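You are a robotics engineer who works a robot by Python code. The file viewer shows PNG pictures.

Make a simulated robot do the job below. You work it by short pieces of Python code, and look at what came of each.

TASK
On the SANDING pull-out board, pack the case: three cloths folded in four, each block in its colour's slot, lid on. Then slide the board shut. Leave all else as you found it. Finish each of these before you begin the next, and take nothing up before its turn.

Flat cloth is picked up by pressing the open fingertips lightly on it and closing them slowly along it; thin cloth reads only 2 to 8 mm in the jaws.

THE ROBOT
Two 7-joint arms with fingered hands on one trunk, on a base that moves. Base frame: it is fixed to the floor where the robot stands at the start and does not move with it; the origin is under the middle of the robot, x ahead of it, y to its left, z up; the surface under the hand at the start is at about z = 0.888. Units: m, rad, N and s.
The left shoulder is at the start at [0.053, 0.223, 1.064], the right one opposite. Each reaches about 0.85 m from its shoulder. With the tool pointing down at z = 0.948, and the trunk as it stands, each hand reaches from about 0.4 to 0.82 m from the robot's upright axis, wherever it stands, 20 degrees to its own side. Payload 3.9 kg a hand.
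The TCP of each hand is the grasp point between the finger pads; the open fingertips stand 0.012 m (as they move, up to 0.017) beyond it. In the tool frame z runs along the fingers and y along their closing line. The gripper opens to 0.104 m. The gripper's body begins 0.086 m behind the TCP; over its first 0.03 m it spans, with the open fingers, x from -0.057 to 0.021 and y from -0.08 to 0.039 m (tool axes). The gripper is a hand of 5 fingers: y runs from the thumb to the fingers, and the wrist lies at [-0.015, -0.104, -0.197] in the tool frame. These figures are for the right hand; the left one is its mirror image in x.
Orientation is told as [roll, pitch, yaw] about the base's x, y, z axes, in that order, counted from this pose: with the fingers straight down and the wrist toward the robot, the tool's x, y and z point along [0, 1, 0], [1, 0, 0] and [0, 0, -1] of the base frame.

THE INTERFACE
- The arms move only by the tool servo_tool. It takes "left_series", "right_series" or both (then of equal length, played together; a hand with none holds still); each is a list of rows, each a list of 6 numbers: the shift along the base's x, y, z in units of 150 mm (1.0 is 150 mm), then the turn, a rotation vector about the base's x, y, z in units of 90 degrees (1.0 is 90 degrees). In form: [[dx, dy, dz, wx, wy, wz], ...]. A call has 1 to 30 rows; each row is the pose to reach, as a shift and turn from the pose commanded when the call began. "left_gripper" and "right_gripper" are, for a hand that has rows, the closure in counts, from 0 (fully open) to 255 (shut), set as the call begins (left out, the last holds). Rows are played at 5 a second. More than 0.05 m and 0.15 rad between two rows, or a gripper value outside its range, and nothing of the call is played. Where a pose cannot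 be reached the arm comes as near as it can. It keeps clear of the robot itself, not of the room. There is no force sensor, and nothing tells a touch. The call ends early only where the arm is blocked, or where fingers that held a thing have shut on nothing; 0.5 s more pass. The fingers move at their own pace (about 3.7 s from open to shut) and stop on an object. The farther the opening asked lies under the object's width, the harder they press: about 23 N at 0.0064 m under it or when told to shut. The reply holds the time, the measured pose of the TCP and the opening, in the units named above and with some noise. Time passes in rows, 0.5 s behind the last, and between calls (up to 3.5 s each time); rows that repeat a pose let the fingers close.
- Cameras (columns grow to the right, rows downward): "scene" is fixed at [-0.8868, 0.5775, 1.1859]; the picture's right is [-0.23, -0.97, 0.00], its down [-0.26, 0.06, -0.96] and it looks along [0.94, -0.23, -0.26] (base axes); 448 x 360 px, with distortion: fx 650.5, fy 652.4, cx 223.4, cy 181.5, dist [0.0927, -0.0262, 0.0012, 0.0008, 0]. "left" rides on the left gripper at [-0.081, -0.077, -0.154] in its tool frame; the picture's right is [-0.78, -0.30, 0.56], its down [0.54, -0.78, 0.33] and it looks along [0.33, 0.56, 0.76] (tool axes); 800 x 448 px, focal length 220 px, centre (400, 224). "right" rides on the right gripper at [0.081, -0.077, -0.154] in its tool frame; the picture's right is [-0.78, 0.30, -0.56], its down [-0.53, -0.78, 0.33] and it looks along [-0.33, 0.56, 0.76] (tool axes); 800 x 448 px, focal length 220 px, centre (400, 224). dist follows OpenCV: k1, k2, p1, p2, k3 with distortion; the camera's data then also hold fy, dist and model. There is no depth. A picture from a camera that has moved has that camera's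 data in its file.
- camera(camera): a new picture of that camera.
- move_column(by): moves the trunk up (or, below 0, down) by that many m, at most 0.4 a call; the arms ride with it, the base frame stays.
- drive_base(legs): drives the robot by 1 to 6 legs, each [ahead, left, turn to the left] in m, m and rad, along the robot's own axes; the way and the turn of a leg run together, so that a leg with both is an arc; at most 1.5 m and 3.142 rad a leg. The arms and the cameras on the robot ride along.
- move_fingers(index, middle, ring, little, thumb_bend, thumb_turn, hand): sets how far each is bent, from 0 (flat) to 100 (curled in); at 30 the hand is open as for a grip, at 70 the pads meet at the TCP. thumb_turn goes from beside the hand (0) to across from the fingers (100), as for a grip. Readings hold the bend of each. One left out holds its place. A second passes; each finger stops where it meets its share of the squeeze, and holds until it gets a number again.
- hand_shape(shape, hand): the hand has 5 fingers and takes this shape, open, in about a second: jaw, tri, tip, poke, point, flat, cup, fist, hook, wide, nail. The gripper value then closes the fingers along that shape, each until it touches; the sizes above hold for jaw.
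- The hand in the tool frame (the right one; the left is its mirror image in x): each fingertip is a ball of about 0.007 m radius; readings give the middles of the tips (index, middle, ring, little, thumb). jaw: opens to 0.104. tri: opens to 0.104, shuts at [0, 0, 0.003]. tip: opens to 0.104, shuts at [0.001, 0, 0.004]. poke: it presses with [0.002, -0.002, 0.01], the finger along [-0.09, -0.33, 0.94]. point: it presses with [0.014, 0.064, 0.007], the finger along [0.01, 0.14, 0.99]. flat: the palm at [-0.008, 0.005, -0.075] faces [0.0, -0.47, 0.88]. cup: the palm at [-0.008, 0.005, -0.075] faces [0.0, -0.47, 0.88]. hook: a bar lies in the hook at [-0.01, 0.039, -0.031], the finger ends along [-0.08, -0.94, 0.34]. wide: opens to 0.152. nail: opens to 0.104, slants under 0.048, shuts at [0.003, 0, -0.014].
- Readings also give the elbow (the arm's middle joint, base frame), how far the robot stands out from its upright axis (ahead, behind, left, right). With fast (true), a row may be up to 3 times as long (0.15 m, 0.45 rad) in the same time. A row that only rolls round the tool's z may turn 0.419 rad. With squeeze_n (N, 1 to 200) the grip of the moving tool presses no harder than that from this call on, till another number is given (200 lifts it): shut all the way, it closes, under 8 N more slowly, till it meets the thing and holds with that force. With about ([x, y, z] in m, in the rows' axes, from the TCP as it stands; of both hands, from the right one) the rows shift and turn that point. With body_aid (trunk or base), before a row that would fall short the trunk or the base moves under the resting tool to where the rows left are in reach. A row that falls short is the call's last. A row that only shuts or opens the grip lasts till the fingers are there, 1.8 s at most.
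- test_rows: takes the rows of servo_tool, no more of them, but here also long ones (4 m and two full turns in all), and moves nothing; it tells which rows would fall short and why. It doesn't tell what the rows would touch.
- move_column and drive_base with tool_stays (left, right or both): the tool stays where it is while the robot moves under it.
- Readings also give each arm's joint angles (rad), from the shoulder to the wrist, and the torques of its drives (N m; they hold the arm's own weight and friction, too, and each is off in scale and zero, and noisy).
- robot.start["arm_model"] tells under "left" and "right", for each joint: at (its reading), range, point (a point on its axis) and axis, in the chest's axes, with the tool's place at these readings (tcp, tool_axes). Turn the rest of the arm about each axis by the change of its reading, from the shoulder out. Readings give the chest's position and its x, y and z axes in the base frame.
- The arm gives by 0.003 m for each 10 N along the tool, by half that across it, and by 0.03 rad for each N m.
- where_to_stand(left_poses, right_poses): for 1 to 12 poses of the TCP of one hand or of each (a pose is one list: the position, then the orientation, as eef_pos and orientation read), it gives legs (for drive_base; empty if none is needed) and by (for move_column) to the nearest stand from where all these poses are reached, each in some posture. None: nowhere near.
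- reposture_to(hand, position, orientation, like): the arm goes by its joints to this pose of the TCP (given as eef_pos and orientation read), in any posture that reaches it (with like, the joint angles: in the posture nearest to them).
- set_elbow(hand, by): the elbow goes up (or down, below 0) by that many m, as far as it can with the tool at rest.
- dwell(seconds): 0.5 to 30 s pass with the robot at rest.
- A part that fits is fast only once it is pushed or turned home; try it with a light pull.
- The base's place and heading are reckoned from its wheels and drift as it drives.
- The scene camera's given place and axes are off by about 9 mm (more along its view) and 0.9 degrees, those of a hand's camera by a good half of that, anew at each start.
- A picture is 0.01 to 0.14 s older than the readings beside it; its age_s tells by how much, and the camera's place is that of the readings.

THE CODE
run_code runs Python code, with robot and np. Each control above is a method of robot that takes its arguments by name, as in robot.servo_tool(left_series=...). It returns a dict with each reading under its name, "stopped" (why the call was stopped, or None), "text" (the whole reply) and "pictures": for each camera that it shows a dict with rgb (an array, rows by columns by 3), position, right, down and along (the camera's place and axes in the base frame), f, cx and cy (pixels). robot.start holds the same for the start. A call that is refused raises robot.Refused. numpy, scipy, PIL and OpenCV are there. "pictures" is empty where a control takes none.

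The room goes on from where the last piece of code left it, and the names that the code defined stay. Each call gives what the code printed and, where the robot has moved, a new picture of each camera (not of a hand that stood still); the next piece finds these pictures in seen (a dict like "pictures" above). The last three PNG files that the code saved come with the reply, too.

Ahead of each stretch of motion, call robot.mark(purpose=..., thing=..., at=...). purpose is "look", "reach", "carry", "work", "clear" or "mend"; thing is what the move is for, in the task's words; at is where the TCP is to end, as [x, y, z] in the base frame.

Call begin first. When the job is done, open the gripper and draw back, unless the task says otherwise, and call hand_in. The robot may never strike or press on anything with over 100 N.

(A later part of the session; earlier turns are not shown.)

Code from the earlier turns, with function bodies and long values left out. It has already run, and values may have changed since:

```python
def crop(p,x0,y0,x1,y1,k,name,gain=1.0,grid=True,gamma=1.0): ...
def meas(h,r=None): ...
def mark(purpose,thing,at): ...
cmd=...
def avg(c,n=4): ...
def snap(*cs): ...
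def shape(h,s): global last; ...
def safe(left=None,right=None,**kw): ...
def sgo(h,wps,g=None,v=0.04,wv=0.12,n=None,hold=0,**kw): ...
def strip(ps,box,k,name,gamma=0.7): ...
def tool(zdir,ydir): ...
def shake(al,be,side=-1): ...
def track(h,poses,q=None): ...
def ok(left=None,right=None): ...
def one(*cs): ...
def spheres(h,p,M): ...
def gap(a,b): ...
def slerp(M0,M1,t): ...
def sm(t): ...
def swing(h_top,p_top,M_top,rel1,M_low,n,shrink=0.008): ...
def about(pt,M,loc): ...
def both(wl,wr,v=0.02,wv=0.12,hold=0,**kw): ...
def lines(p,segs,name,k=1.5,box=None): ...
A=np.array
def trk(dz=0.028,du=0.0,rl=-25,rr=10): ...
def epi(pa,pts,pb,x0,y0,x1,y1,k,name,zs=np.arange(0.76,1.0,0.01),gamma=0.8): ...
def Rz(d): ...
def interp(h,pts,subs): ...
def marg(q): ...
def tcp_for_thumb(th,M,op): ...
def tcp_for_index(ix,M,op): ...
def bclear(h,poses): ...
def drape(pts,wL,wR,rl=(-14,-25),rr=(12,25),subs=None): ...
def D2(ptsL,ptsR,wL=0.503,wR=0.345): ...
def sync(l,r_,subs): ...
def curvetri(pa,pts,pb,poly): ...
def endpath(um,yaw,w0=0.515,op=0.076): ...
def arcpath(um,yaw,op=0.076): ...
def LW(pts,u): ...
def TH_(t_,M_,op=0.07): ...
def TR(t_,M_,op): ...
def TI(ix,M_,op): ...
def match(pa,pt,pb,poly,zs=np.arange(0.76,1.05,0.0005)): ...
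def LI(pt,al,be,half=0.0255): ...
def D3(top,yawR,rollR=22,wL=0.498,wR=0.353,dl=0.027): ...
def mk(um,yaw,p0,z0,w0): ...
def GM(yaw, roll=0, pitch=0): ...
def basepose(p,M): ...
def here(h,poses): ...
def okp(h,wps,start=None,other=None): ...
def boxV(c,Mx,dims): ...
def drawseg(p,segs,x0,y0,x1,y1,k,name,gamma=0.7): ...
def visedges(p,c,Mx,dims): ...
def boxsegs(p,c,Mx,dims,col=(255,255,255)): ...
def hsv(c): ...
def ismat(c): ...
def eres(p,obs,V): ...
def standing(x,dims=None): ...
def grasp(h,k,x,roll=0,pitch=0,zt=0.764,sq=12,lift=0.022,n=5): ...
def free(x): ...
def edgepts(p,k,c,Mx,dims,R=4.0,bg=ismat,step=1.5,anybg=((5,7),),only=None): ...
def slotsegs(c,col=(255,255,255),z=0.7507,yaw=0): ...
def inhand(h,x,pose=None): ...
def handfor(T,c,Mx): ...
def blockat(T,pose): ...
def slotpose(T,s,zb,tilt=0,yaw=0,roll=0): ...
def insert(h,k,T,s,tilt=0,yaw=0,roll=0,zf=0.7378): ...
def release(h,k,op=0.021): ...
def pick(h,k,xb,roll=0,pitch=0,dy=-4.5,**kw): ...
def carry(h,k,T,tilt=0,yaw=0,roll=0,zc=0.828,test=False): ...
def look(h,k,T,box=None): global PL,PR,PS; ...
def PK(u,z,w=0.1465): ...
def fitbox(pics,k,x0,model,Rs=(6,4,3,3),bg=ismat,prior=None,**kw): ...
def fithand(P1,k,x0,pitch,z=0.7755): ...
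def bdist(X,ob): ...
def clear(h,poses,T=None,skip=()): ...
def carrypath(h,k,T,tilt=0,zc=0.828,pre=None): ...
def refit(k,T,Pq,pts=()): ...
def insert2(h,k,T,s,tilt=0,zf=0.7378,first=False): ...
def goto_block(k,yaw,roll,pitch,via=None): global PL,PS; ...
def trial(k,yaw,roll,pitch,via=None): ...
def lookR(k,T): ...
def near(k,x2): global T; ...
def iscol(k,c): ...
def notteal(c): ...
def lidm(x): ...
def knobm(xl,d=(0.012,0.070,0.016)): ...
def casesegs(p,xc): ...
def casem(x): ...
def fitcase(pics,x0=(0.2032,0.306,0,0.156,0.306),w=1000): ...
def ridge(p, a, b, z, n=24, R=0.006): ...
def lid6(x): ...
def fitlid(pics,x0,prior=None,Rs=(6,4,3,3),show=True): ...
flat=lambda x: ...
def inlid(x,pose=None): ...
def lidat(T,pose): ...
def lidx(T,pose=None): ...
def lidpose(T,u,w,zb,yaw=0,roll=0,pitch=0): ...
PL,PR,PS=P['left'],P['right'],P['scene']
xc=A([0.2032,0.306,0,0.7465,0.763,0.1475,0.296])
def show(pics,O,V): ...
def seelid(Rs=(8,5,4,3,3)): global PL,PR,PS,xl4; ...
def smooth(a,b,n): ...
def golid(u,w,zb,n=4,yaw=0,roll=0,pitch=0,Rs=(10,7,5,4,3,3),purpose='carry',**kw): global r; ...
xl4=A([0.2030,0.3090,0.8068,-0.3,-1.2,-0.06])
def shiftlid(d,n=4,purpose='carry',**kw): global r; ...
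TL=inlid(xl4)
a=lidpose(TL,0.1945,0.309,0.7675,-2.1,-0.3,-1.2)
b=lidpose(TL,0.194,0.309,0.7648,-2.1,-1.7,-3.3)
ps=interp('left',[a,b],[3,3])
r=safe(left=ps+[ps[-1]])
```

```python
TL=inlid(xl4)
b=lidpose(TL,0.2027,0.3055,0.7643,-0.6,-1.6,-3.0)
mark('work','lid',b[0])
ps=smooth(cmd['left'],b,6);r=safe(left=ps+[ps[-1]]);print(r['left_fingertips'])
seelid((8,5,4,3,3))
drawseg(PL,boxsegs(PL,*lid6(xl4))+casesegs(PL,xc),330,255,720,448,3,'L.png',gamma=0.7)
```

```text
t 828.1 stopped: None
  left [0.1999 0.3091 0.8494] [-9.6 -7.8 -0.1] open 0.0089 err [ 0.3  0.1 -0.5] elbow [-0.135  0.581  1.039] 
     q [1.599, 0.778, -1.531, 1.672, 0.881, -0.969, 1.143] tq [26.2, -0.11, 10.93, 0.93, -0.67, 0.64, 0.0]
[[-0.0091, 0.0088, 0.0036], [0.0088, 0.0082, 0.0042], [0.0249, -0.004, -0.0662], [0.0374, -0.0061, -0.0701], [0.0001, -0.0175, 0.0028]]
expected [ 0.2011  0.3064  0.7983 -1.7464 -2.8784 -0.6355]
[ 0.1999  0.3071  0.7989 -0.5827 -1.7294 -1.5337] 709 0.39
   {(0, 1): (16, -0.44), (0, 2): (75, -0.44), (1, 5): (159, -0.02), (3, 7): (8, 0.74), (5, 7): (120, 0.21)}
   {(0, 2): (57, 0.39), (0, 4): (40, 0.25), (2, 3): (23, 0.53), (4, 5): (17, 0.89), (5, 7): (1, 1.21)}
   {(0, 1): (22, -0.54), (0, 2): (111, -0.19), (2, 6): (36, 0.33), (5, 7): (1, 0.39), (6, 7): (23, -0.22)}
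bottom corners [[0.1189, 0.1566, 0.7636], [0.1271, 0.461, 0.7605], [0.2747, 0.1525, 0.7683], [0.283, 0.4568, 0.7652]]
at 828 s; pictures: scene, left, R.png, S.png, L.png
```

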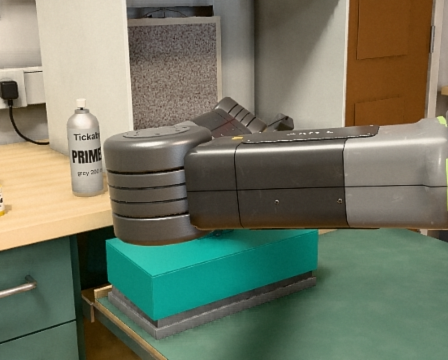

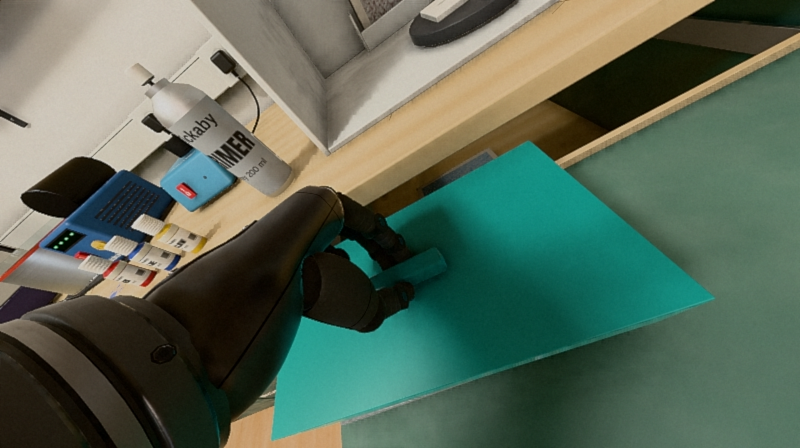

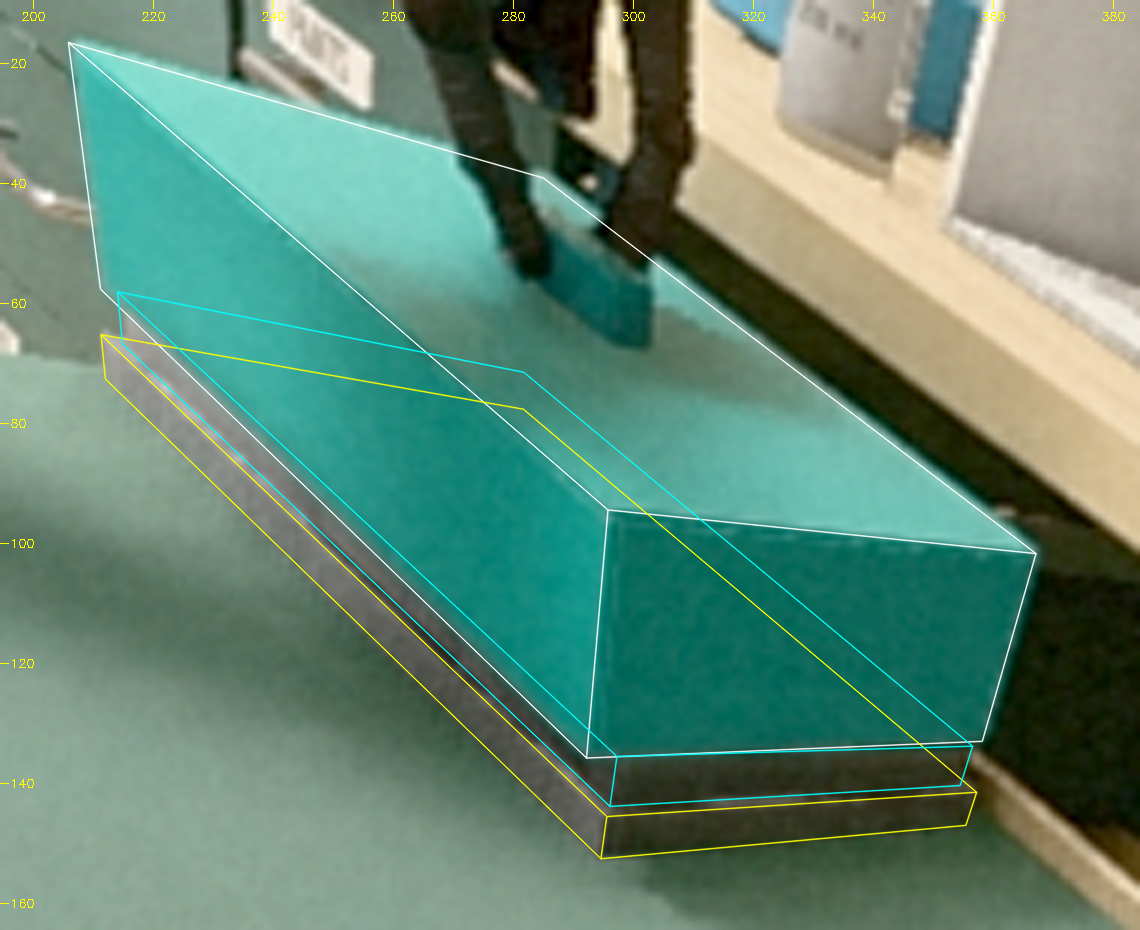

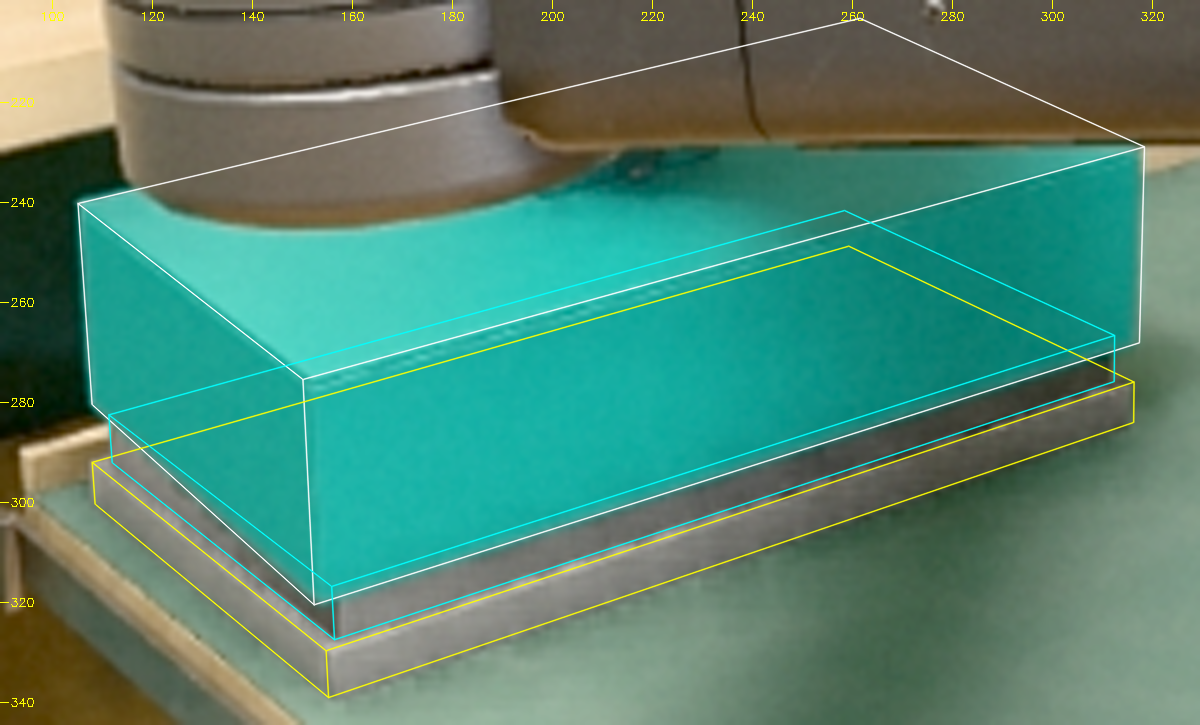

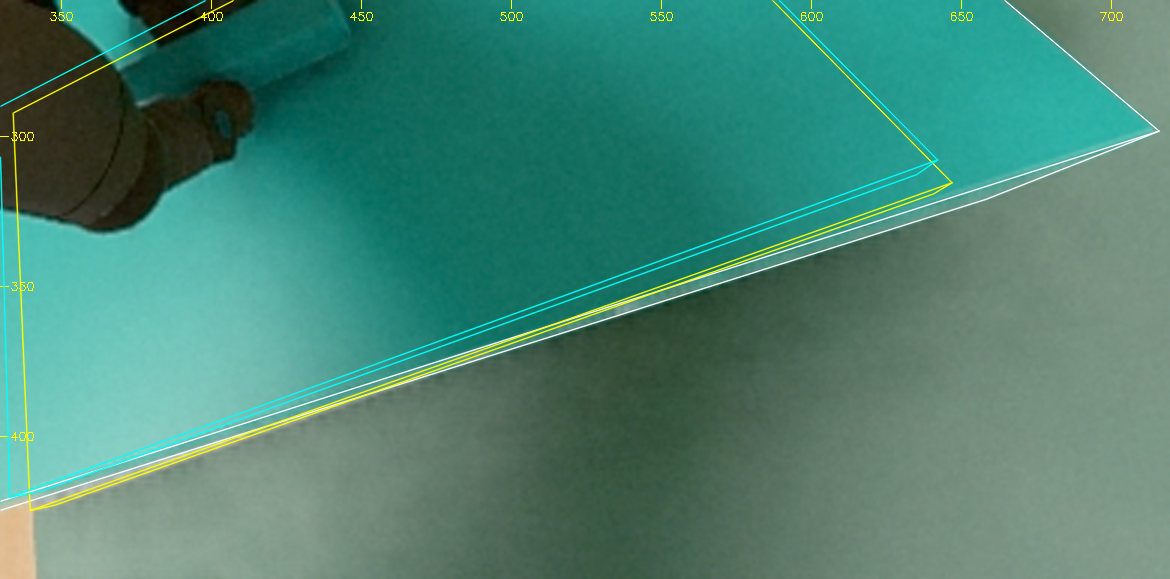

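```python
TL=inlid(xl4)
a=lidpose(TL,0.2025,0.3068,0.764,-0.2,-0.9,-1.5);b=lidpose(TL,0.2030,0.3065,0.7595,0.2,-2.0,-0.6)
mark('work','lid',b[0])
ps=interp('left',[a,b],[3,4]);r=safe(left=ps+[ps[-1]]);print(r['left_fingertips'])
seelid((8,5,4,3,3))
drawseg(PL,boxsegs(PL,*lid6(xl4))+casesegs(PL,xc),330,255,720,448,3,'L.png',gamma=0.7)
```

```text
t 829.8 stopped: None
  left [0.204  0.3113 0.8439] [-10.9  -6.6   1.9] open 0.0092 err [ 0.5  0.4 -0.5] elbow [-0.133  0.58   1.035] 
     q [1.587, 0.77, -1.524, 1.642, 0.895, -0.967, 1.157] tq [26.41, -0.22, 10.76, 0.76, -0.72, 0.61, 0.1]
[[-0.0075, 0.0093, 0.0045], [0.0088, 0.0082, 0.0042], [0.0249, -0.004, -0.0662], [0.0374, -0.0061, -0.0701], [0.0001, -0.0175, 0.0028]]
expected [ 0.2031  0.3082  0.7935 -1.8644 -0.559   0.3395]
[ 0.2044  0.3085  0.7932 -2.1282 -0.9484 -0.4204] 734 0.38
   {(0, 1): (18, 0.03), (0, 2): (79, -0.3), (1, 5): (159, -0.01), (3, 7): (10, 0.57), (5, 7): (117, 0.12)}
   {(0, 2): (68, 0.32), (0, 4): (38, 0.39), (2, 3): (23, -0.12), (3, 7): (1, -1.21), (4, 5): (17, 0.74), (5, 7): (3, 1.27)}
   {(0, 1): (22, -0.34), (0, 2): (111, -0.05), (2, 6): (36, -0.23), (5, 7): (9, 1.11), (6, 7): (23, 0.05)}
bottom corners [[0.1258, 0.1557, 0.7631], [0.1282, 0.4599, 0.7518], [0.2818, 0.1545, 0.7657], [0.2842, 0.4588, 0.7544]]
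at 830 s; pictures: scene, left, R.png, S.png, L.png
```

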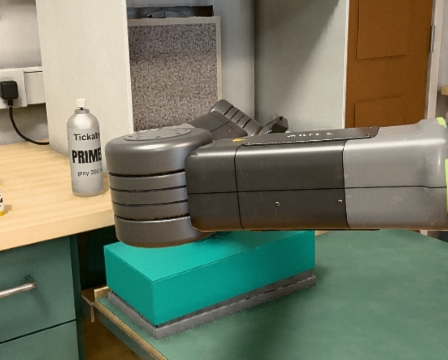

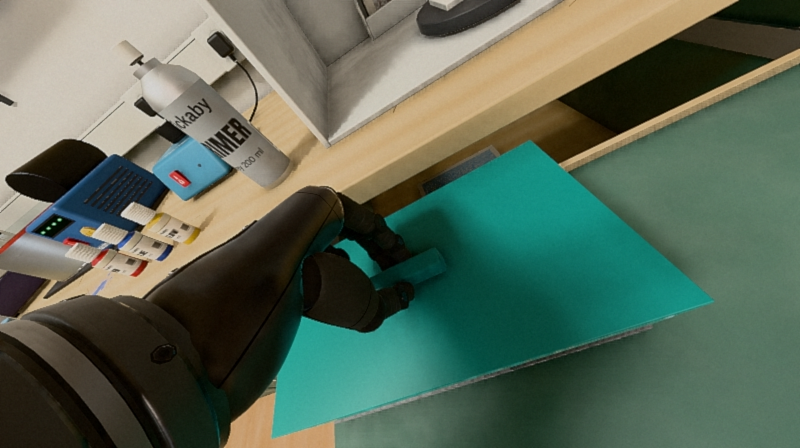

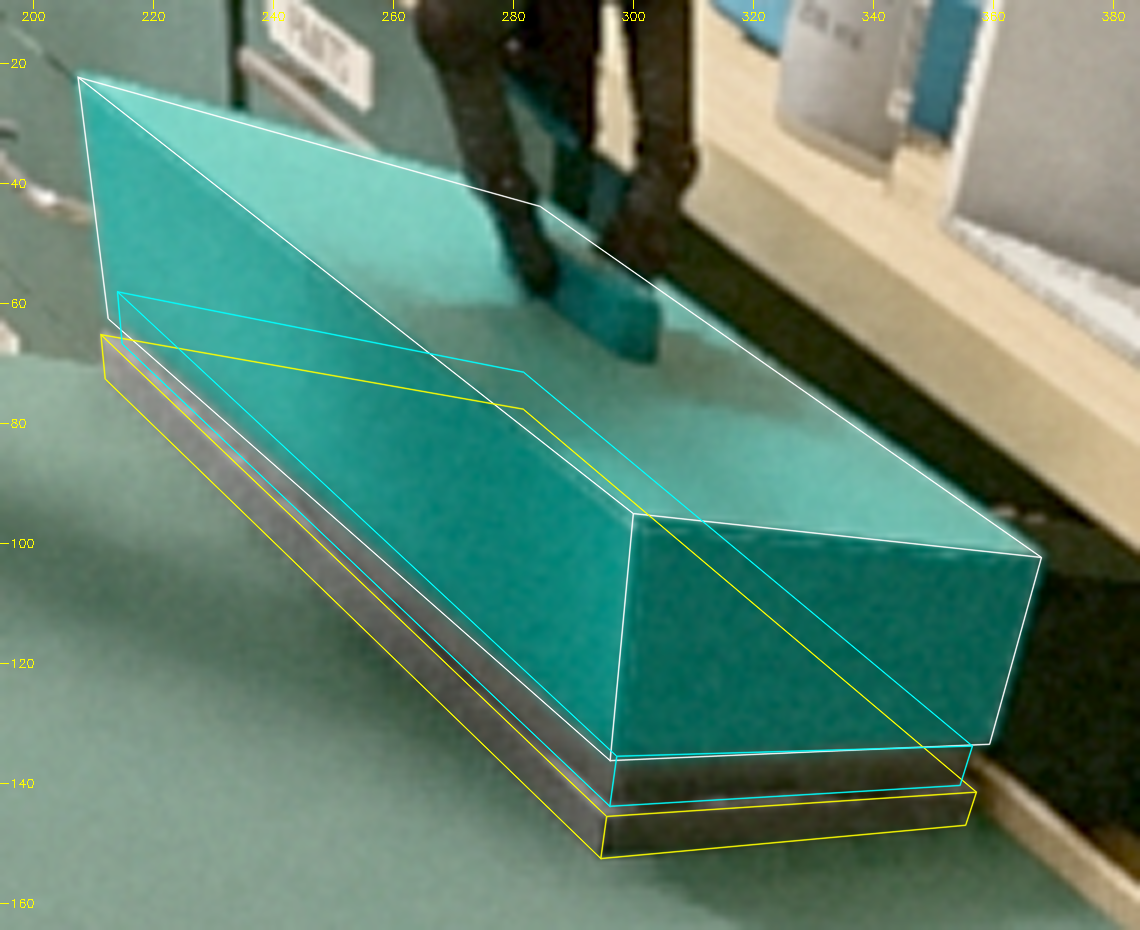

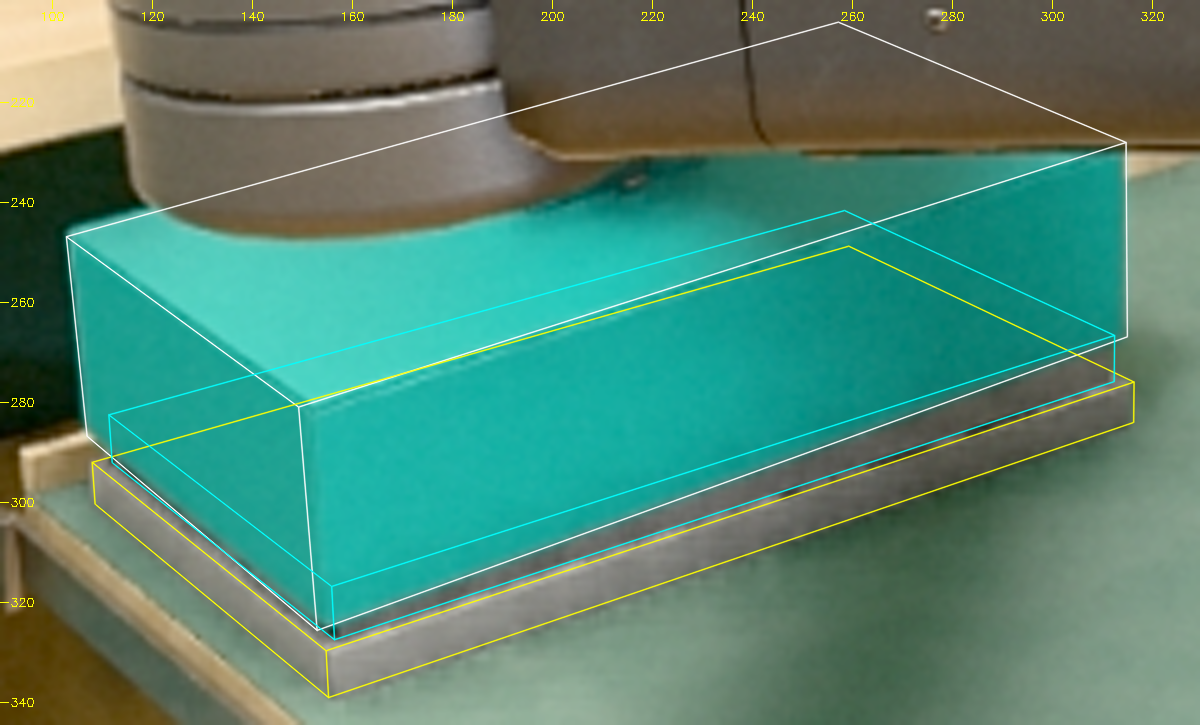

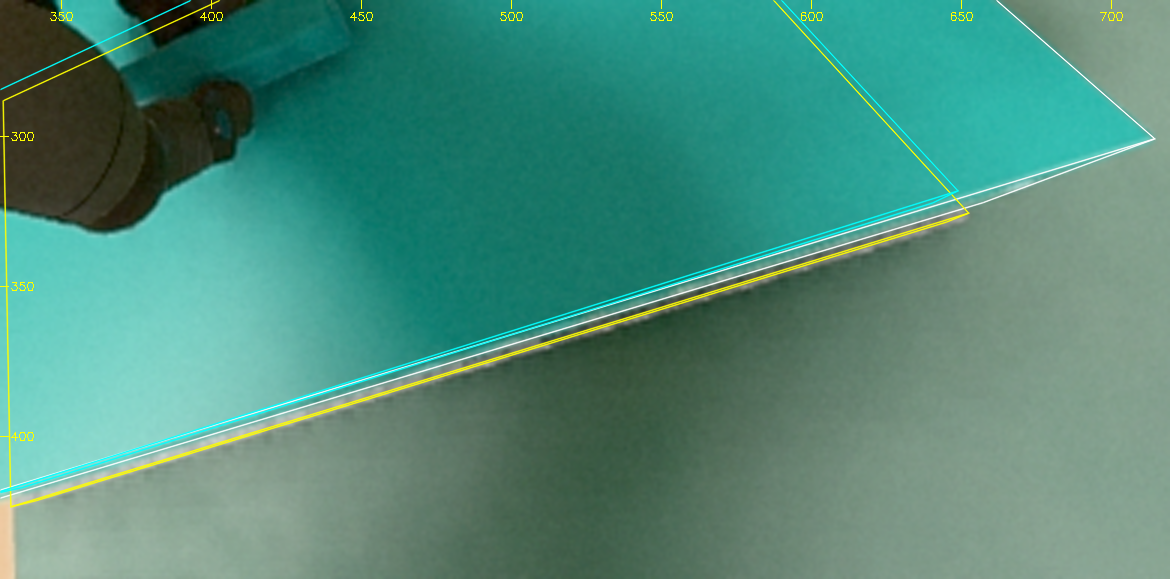

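```python
TL=inlid(xl4)
a=lidpose(TL,0.2042,0.3055,0.7592,-0.2,-2.0,-0.7);b=lidpose(TL,0.2040,0.3057,0.7515,-0.2,0,-0.2)
mark('work','lid',b[0])
ps=interp('left',[a,b],[2,4]);r=safe(left=ps+[ps[-1]]);print(r['left_fingertips'])
seelid((8,5,4,3,3))
drawseg(PL,boxsegs(PL,*lid6(xl4))+casesegs(PL,xc),330,255,720,448,3,'L.png',gamma=0.7)
```

```text
t 831.4 stopped: None
  left [0.2045 0.3066 0.8372] [-8.9 -6.   1.9] open 0.0092 err [ 0.4 -0.1  0.5] elbow [-0.127  0.572  1.038] 
     q [1.609, 0.74, -1.56, 1.632, 0.885, -0.991, 1.176] tq [26.98, -0.19, 10.74, 0.93, -0.6, 0.48, 0.03]
[[-0.0075, 0.0093, 0.0045], [0.0088, 0.0082, 0.0042], [0.0249, -0.004, -0.0662], [0.0374, -0.0061, -0.0701], [0.0001, -0.0175, 0.0028]]
expected [ 0.2043  0.3055  0.7865 -0.1584 -0.2989 -0.2217]
[ 0.2042  0.306   0.786   0.5022 -1.0356 -0.2999] 783 0.44
   {(0, 1): (37, 0.05), (0, 2): (134, -0.09), (1, 5): (159, -0.03), (3, 7): (6, 0.82), (5, 7): (120, 0.24)}
   {(0, 2): (59, 0.55), (0, 4): (36, 0.21), (2, 3): (22, 0.16), (3, 7): (2, -1.66), (4, 5): (16, 0.65)}
   {(0, 1): (22, -0.62), (0, 2): (109, -0.33), (1, 5): (1, -0.38), (2, 6): (36, -0.08), (5, 7): (1, 0.95), (6, 7): (23, -0.17)}
bottom corners [[0.1261, 0.1544, 0.7488], [0.1277, 0.4589, 0.7515], [0.2821, 0.1536, 0.7516], [0.2836, 0.4581, 0.7543]]
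at 831 s; pictures: scene, left, R.png, S.png, L.png
```

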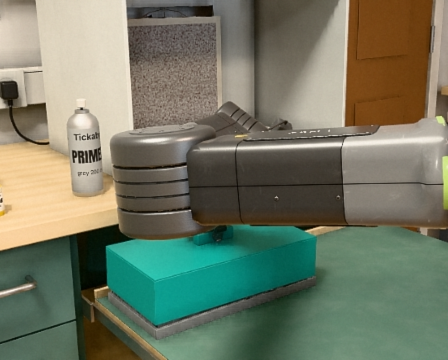

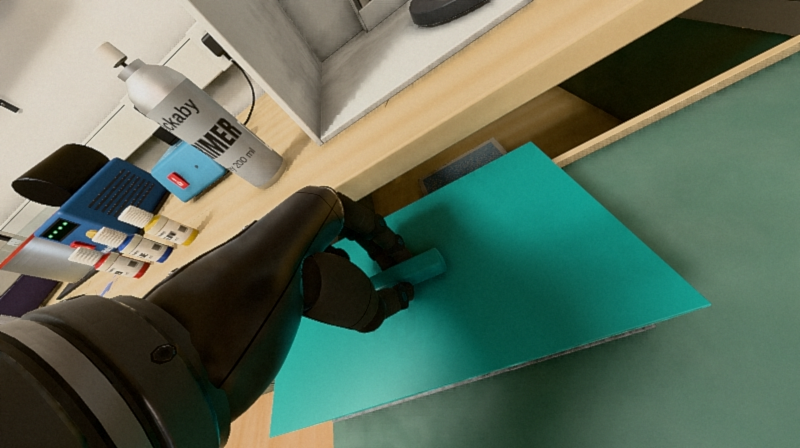

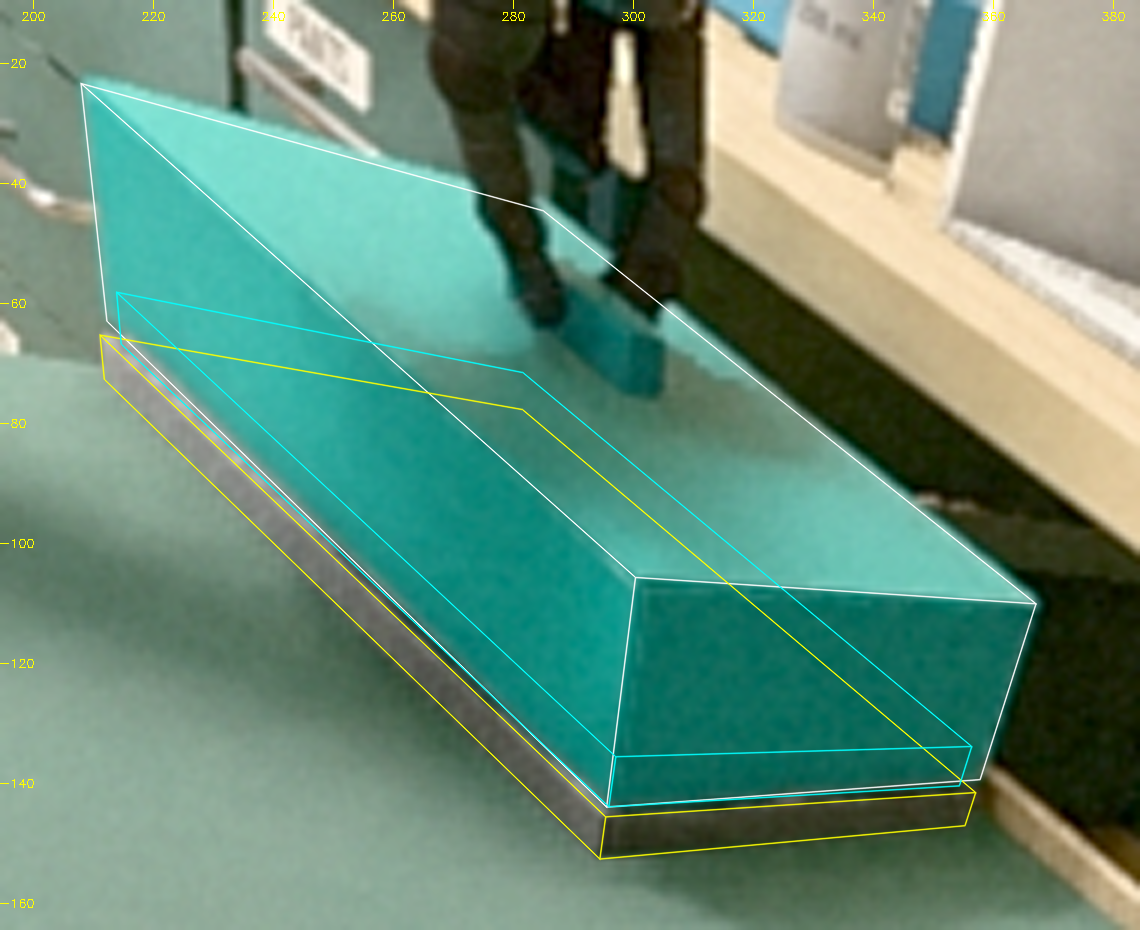

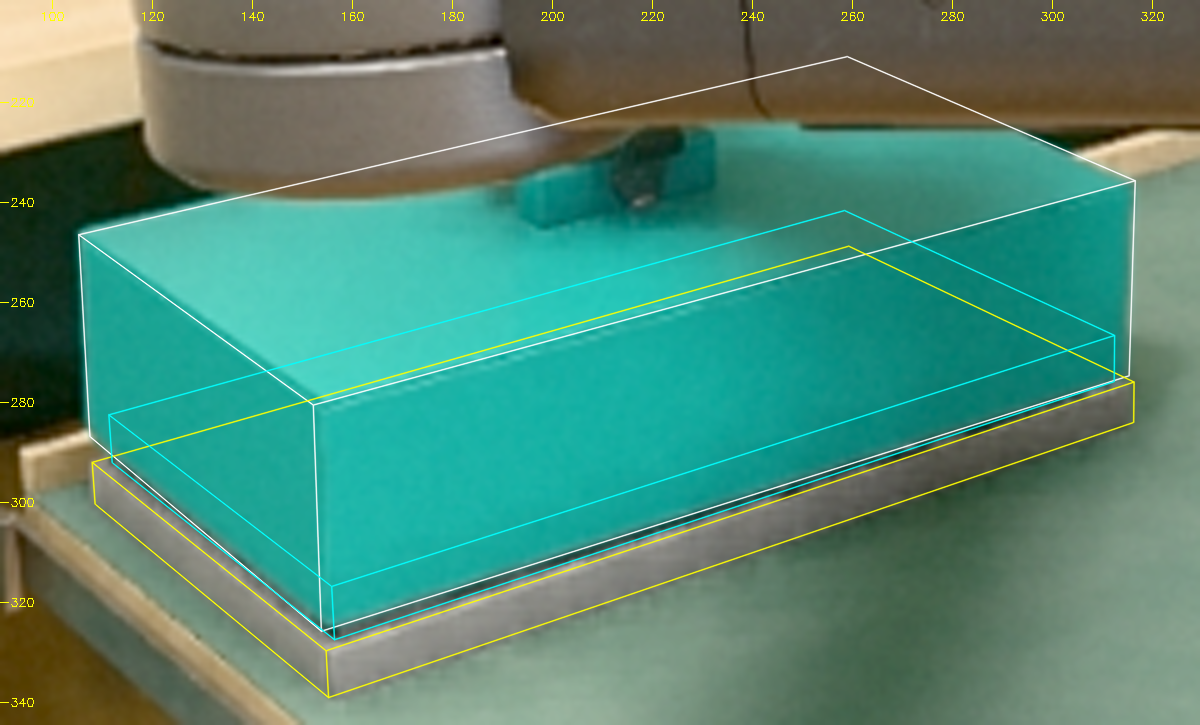

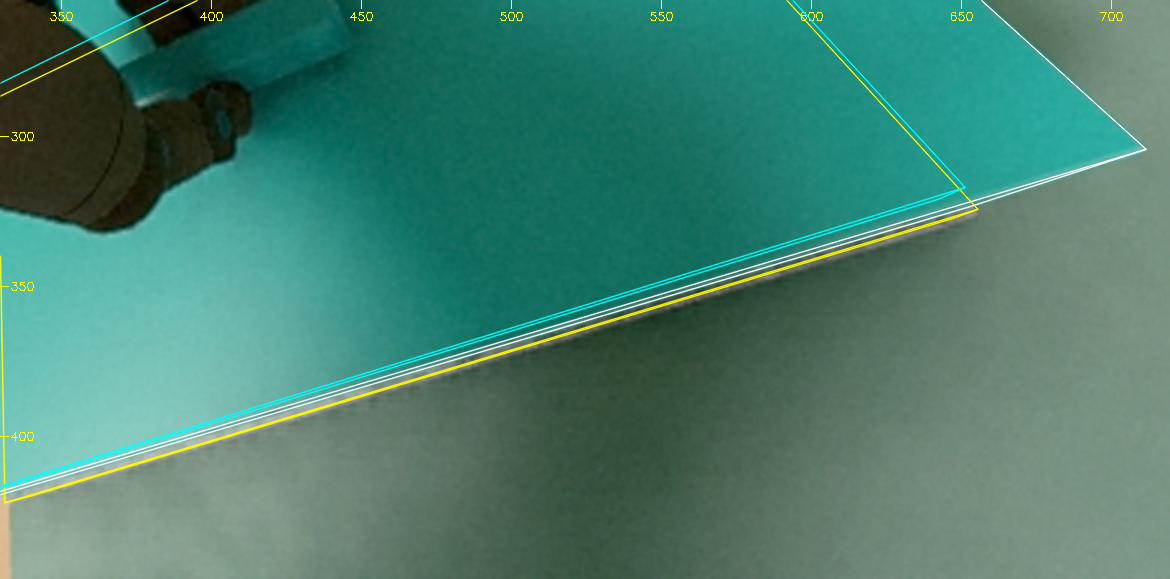

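```python
TL=inlid(xl4)
a=lidpose(TL,0.2035,0.3060,0.7465,-0.1,0,0);b=(a[0]+A([0,0,-0.006]),a[1])
mark('work','lid',b[0])
ps=interp('left',[a,b],[3,3]);r=safe(left=ps+[ps[-1]]);print(r['left_fingertips'])
TL0=TL;TL=inlid(A([0.2035,0.306,0.781,0,0,0]))
seelid((8,5,4,3,3))
crop(PS,90,225,330,345,5,'S2.png',gamma=0.75)
```

```text
t 832.9 stopped: None
  left [0.2052 0.307  0.8311] [-9.4 -5.4  2. ] open 0.01 err [ 0.5 -0.   5. ] elbow [-0.126  0.571  1.035] 
     q [1.593, 0.735, -1.557, 1.609, 0.897, -0.976, 1.164] tq [18.42, -0.55, 6.07, 0.08, -0.18, 0.1, -0.11]
[[-0.0075, 0.0093, 0.0045], [0.0088, 0.0082, 0.0042], [0.0249, -0.004, -0.0662], [0.0374, -0.0061, -0.0701], [0.0001, -0.0175, 0.0028]]
expected [0.2035 0.306  0.781  0.     0.     0.    ]
[ 0.2034  0.306   0.7823  0.0515 -0.2704  0.2138] 708 0.41
   {(0, 1): (29, 0.01), (0, 2): (92, -0.13), (1, 5): (161, -0.02), (3, 7): (2, 1.31), (5, 7): (119, 0.04)}
   {(0, 2): (63, 0.58), (0, 4): (36, 0.42), (4, 5): (15, 0.95)}
   {(0, 1): (22, -0.59), (0, 2): (108, -0.13), (1, 5): (2, -0.38), (2, 6): (36, 0.18), (6, 7): (23, -0.18)}
bottom corners [[0.1261, 0.1535, 0.7473], [0.125, 0.458, 0.7476], [0.2821, 0.1541, 0.7481], [0.281, 0.4586, 0.7483]]
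at 833 s; pictures: scene, left, R.png, S.png, S2.png
```

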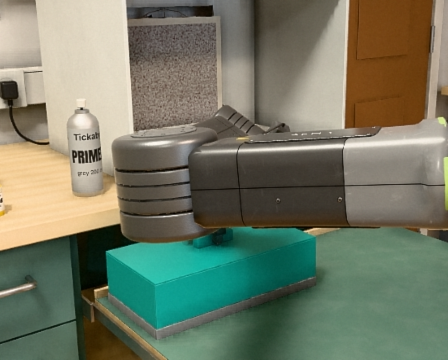

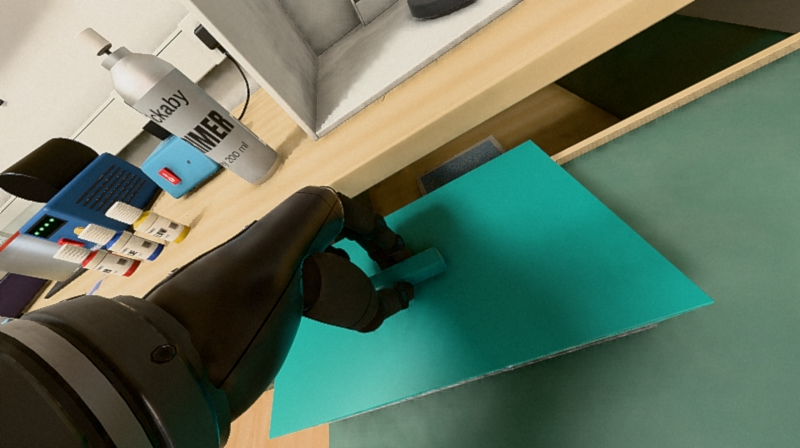

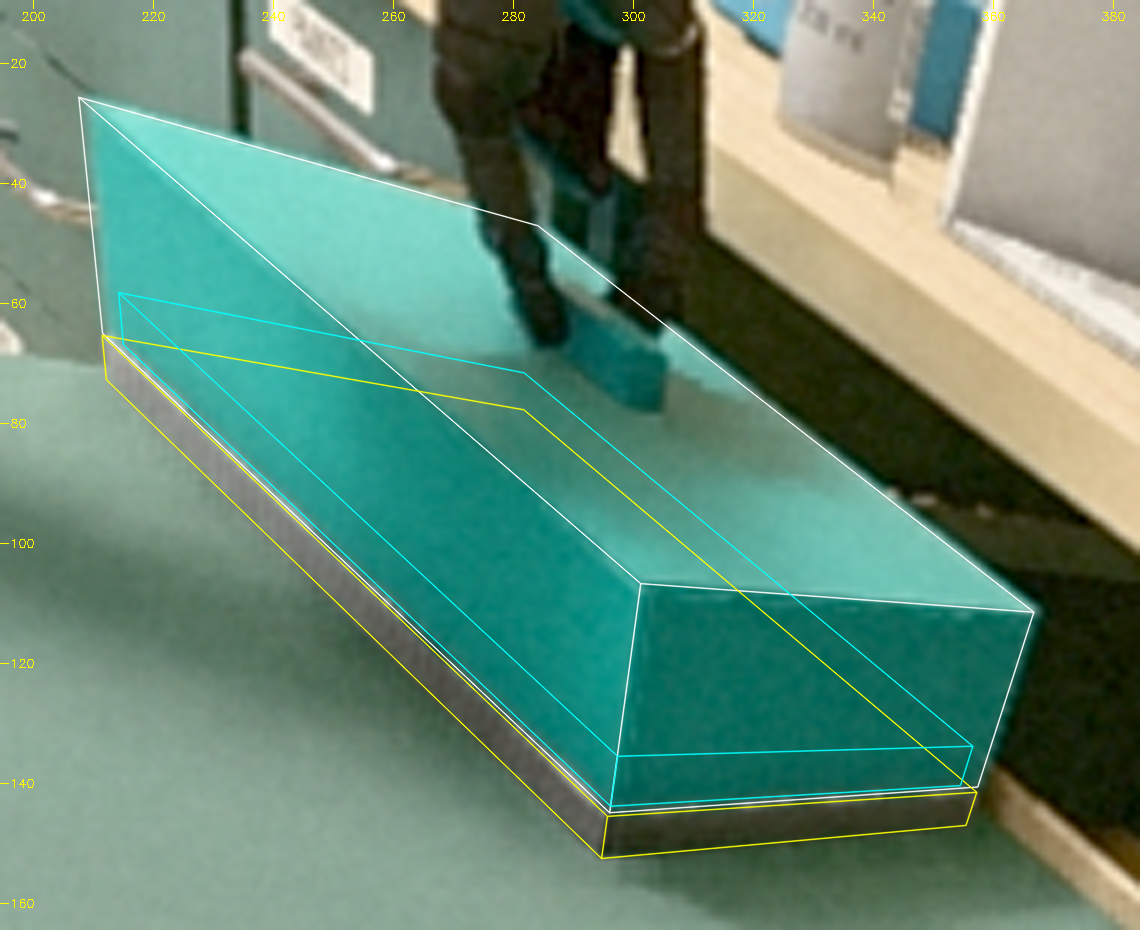

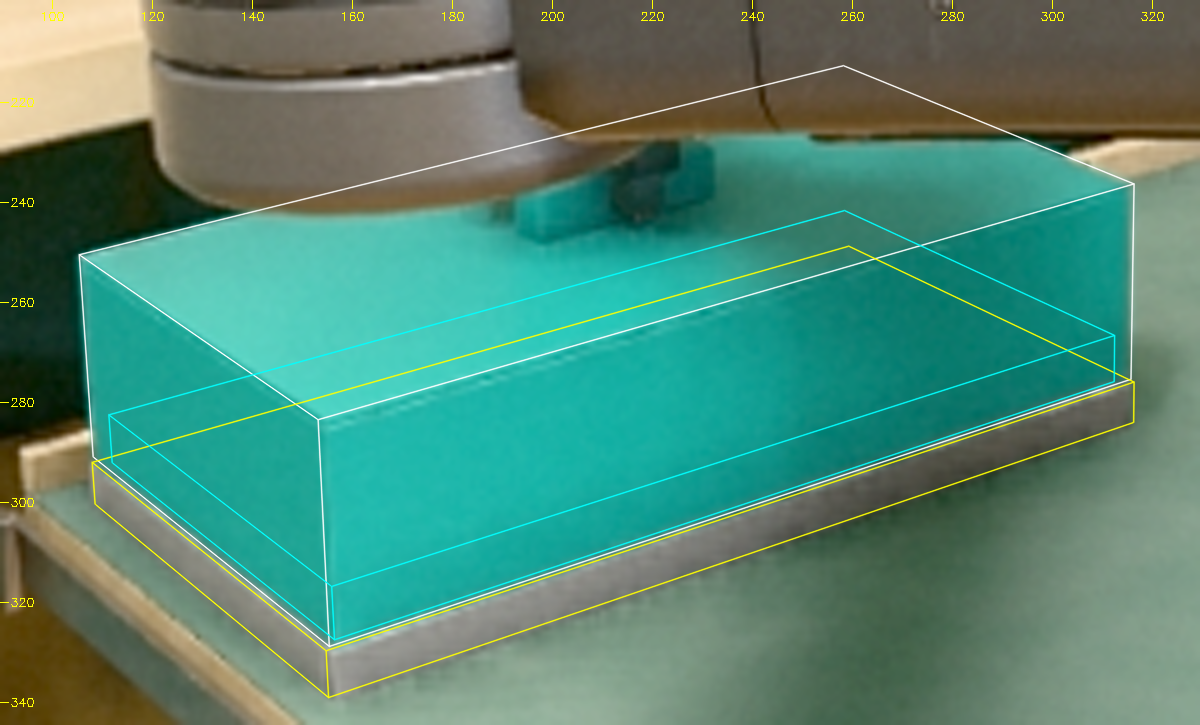

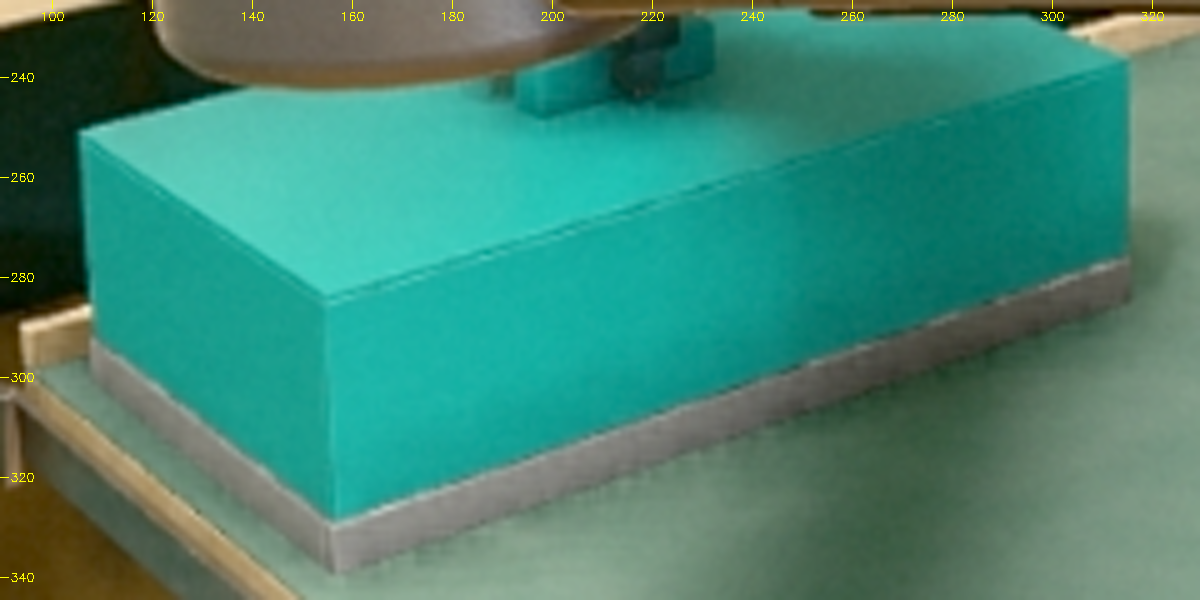

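```python
p,M=cmd['left'];z_seat=meas('left')[0][2]
mark('work','lid',p+A([0,0,-0.004]))
r=safe(left=interp('left',[(p+A([0,0,-0.004]),M)],[2]))
z2=meas('left')[0][2]
q=A([p[0],p[1],z2+0.0045])
mark('work','lid',q)
r=safe(left=interp('left',[(q,M)],[4]))
TL=inlid(A([0.2035,0.306,0.784,0,0,0]))
seelid((6,4,3,3))
crop(PS,90,225,330,345,5,'S2.png',gamma=0.75)
```

```text
t 833.4 stopped: None
  left [0.2051 0.3069 0.8306] [-9.5 -5.5  2. ] open 0.0103 err [ 0.5 -0.1  8.5] elbow [-0.126  0.571  1.034] 
     q [1.592, 0.735, -1.555, 1.609, 0.892, -0.972, 1.166] tq [15.39, -0.84, 4.41, -0.11, -0.06, 0.01, -0.23]
t 834.7 stopped: None
  left [0.205  0.307  0.8346] [-9.3 -5.1  2. ] open 0.0097 err [ 0.4 -0.1 -0.5] elbow [-0.126  0.571  1.036] 
     q [1.6, 0.737, -1.548, 1.616, 0.906, -0.99, 1.157] tq [27.68, 0.38, 10.79, 1.31, -0.67, 0.53, 0.13]
expected [0.2035 0.306  0.784  0.     0.     0.    ]
[ 0.2045  0.3049  0.7837 -0.7277 -0.2258 -0.284 ] 787 0.46
   {(0, 1): (35, 0.24), (0, 2): (129, -0.04), (1, 5): (159, -0.04), (3, 7): (9, 0.14), (5, 7): (121, 0.18)}
   {(0, 2): (65, 0.34), (0, 4): (37, 0.17), (2, 3): (22, 0.12), (3, 7): (3, -1.82), (4, 5): (16, 0.76)}
   {(0, 1): (22, -0.76), (0, 2): (109, -0.47), (1, 5): (1, -0.51), (2, 6): (36, 0.43), (6, 7): (23, -0.28)}
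bottom corners [[0.1259, 0.1526, 0.7508], [0.1274, 0.4571, 0.7469], [0.2819, 0.1518, 0.7514], [0.2834, 0.4563, 0.7475]]
at 835 s; pictures: scene, left, R.png, S.png, S2.png
```

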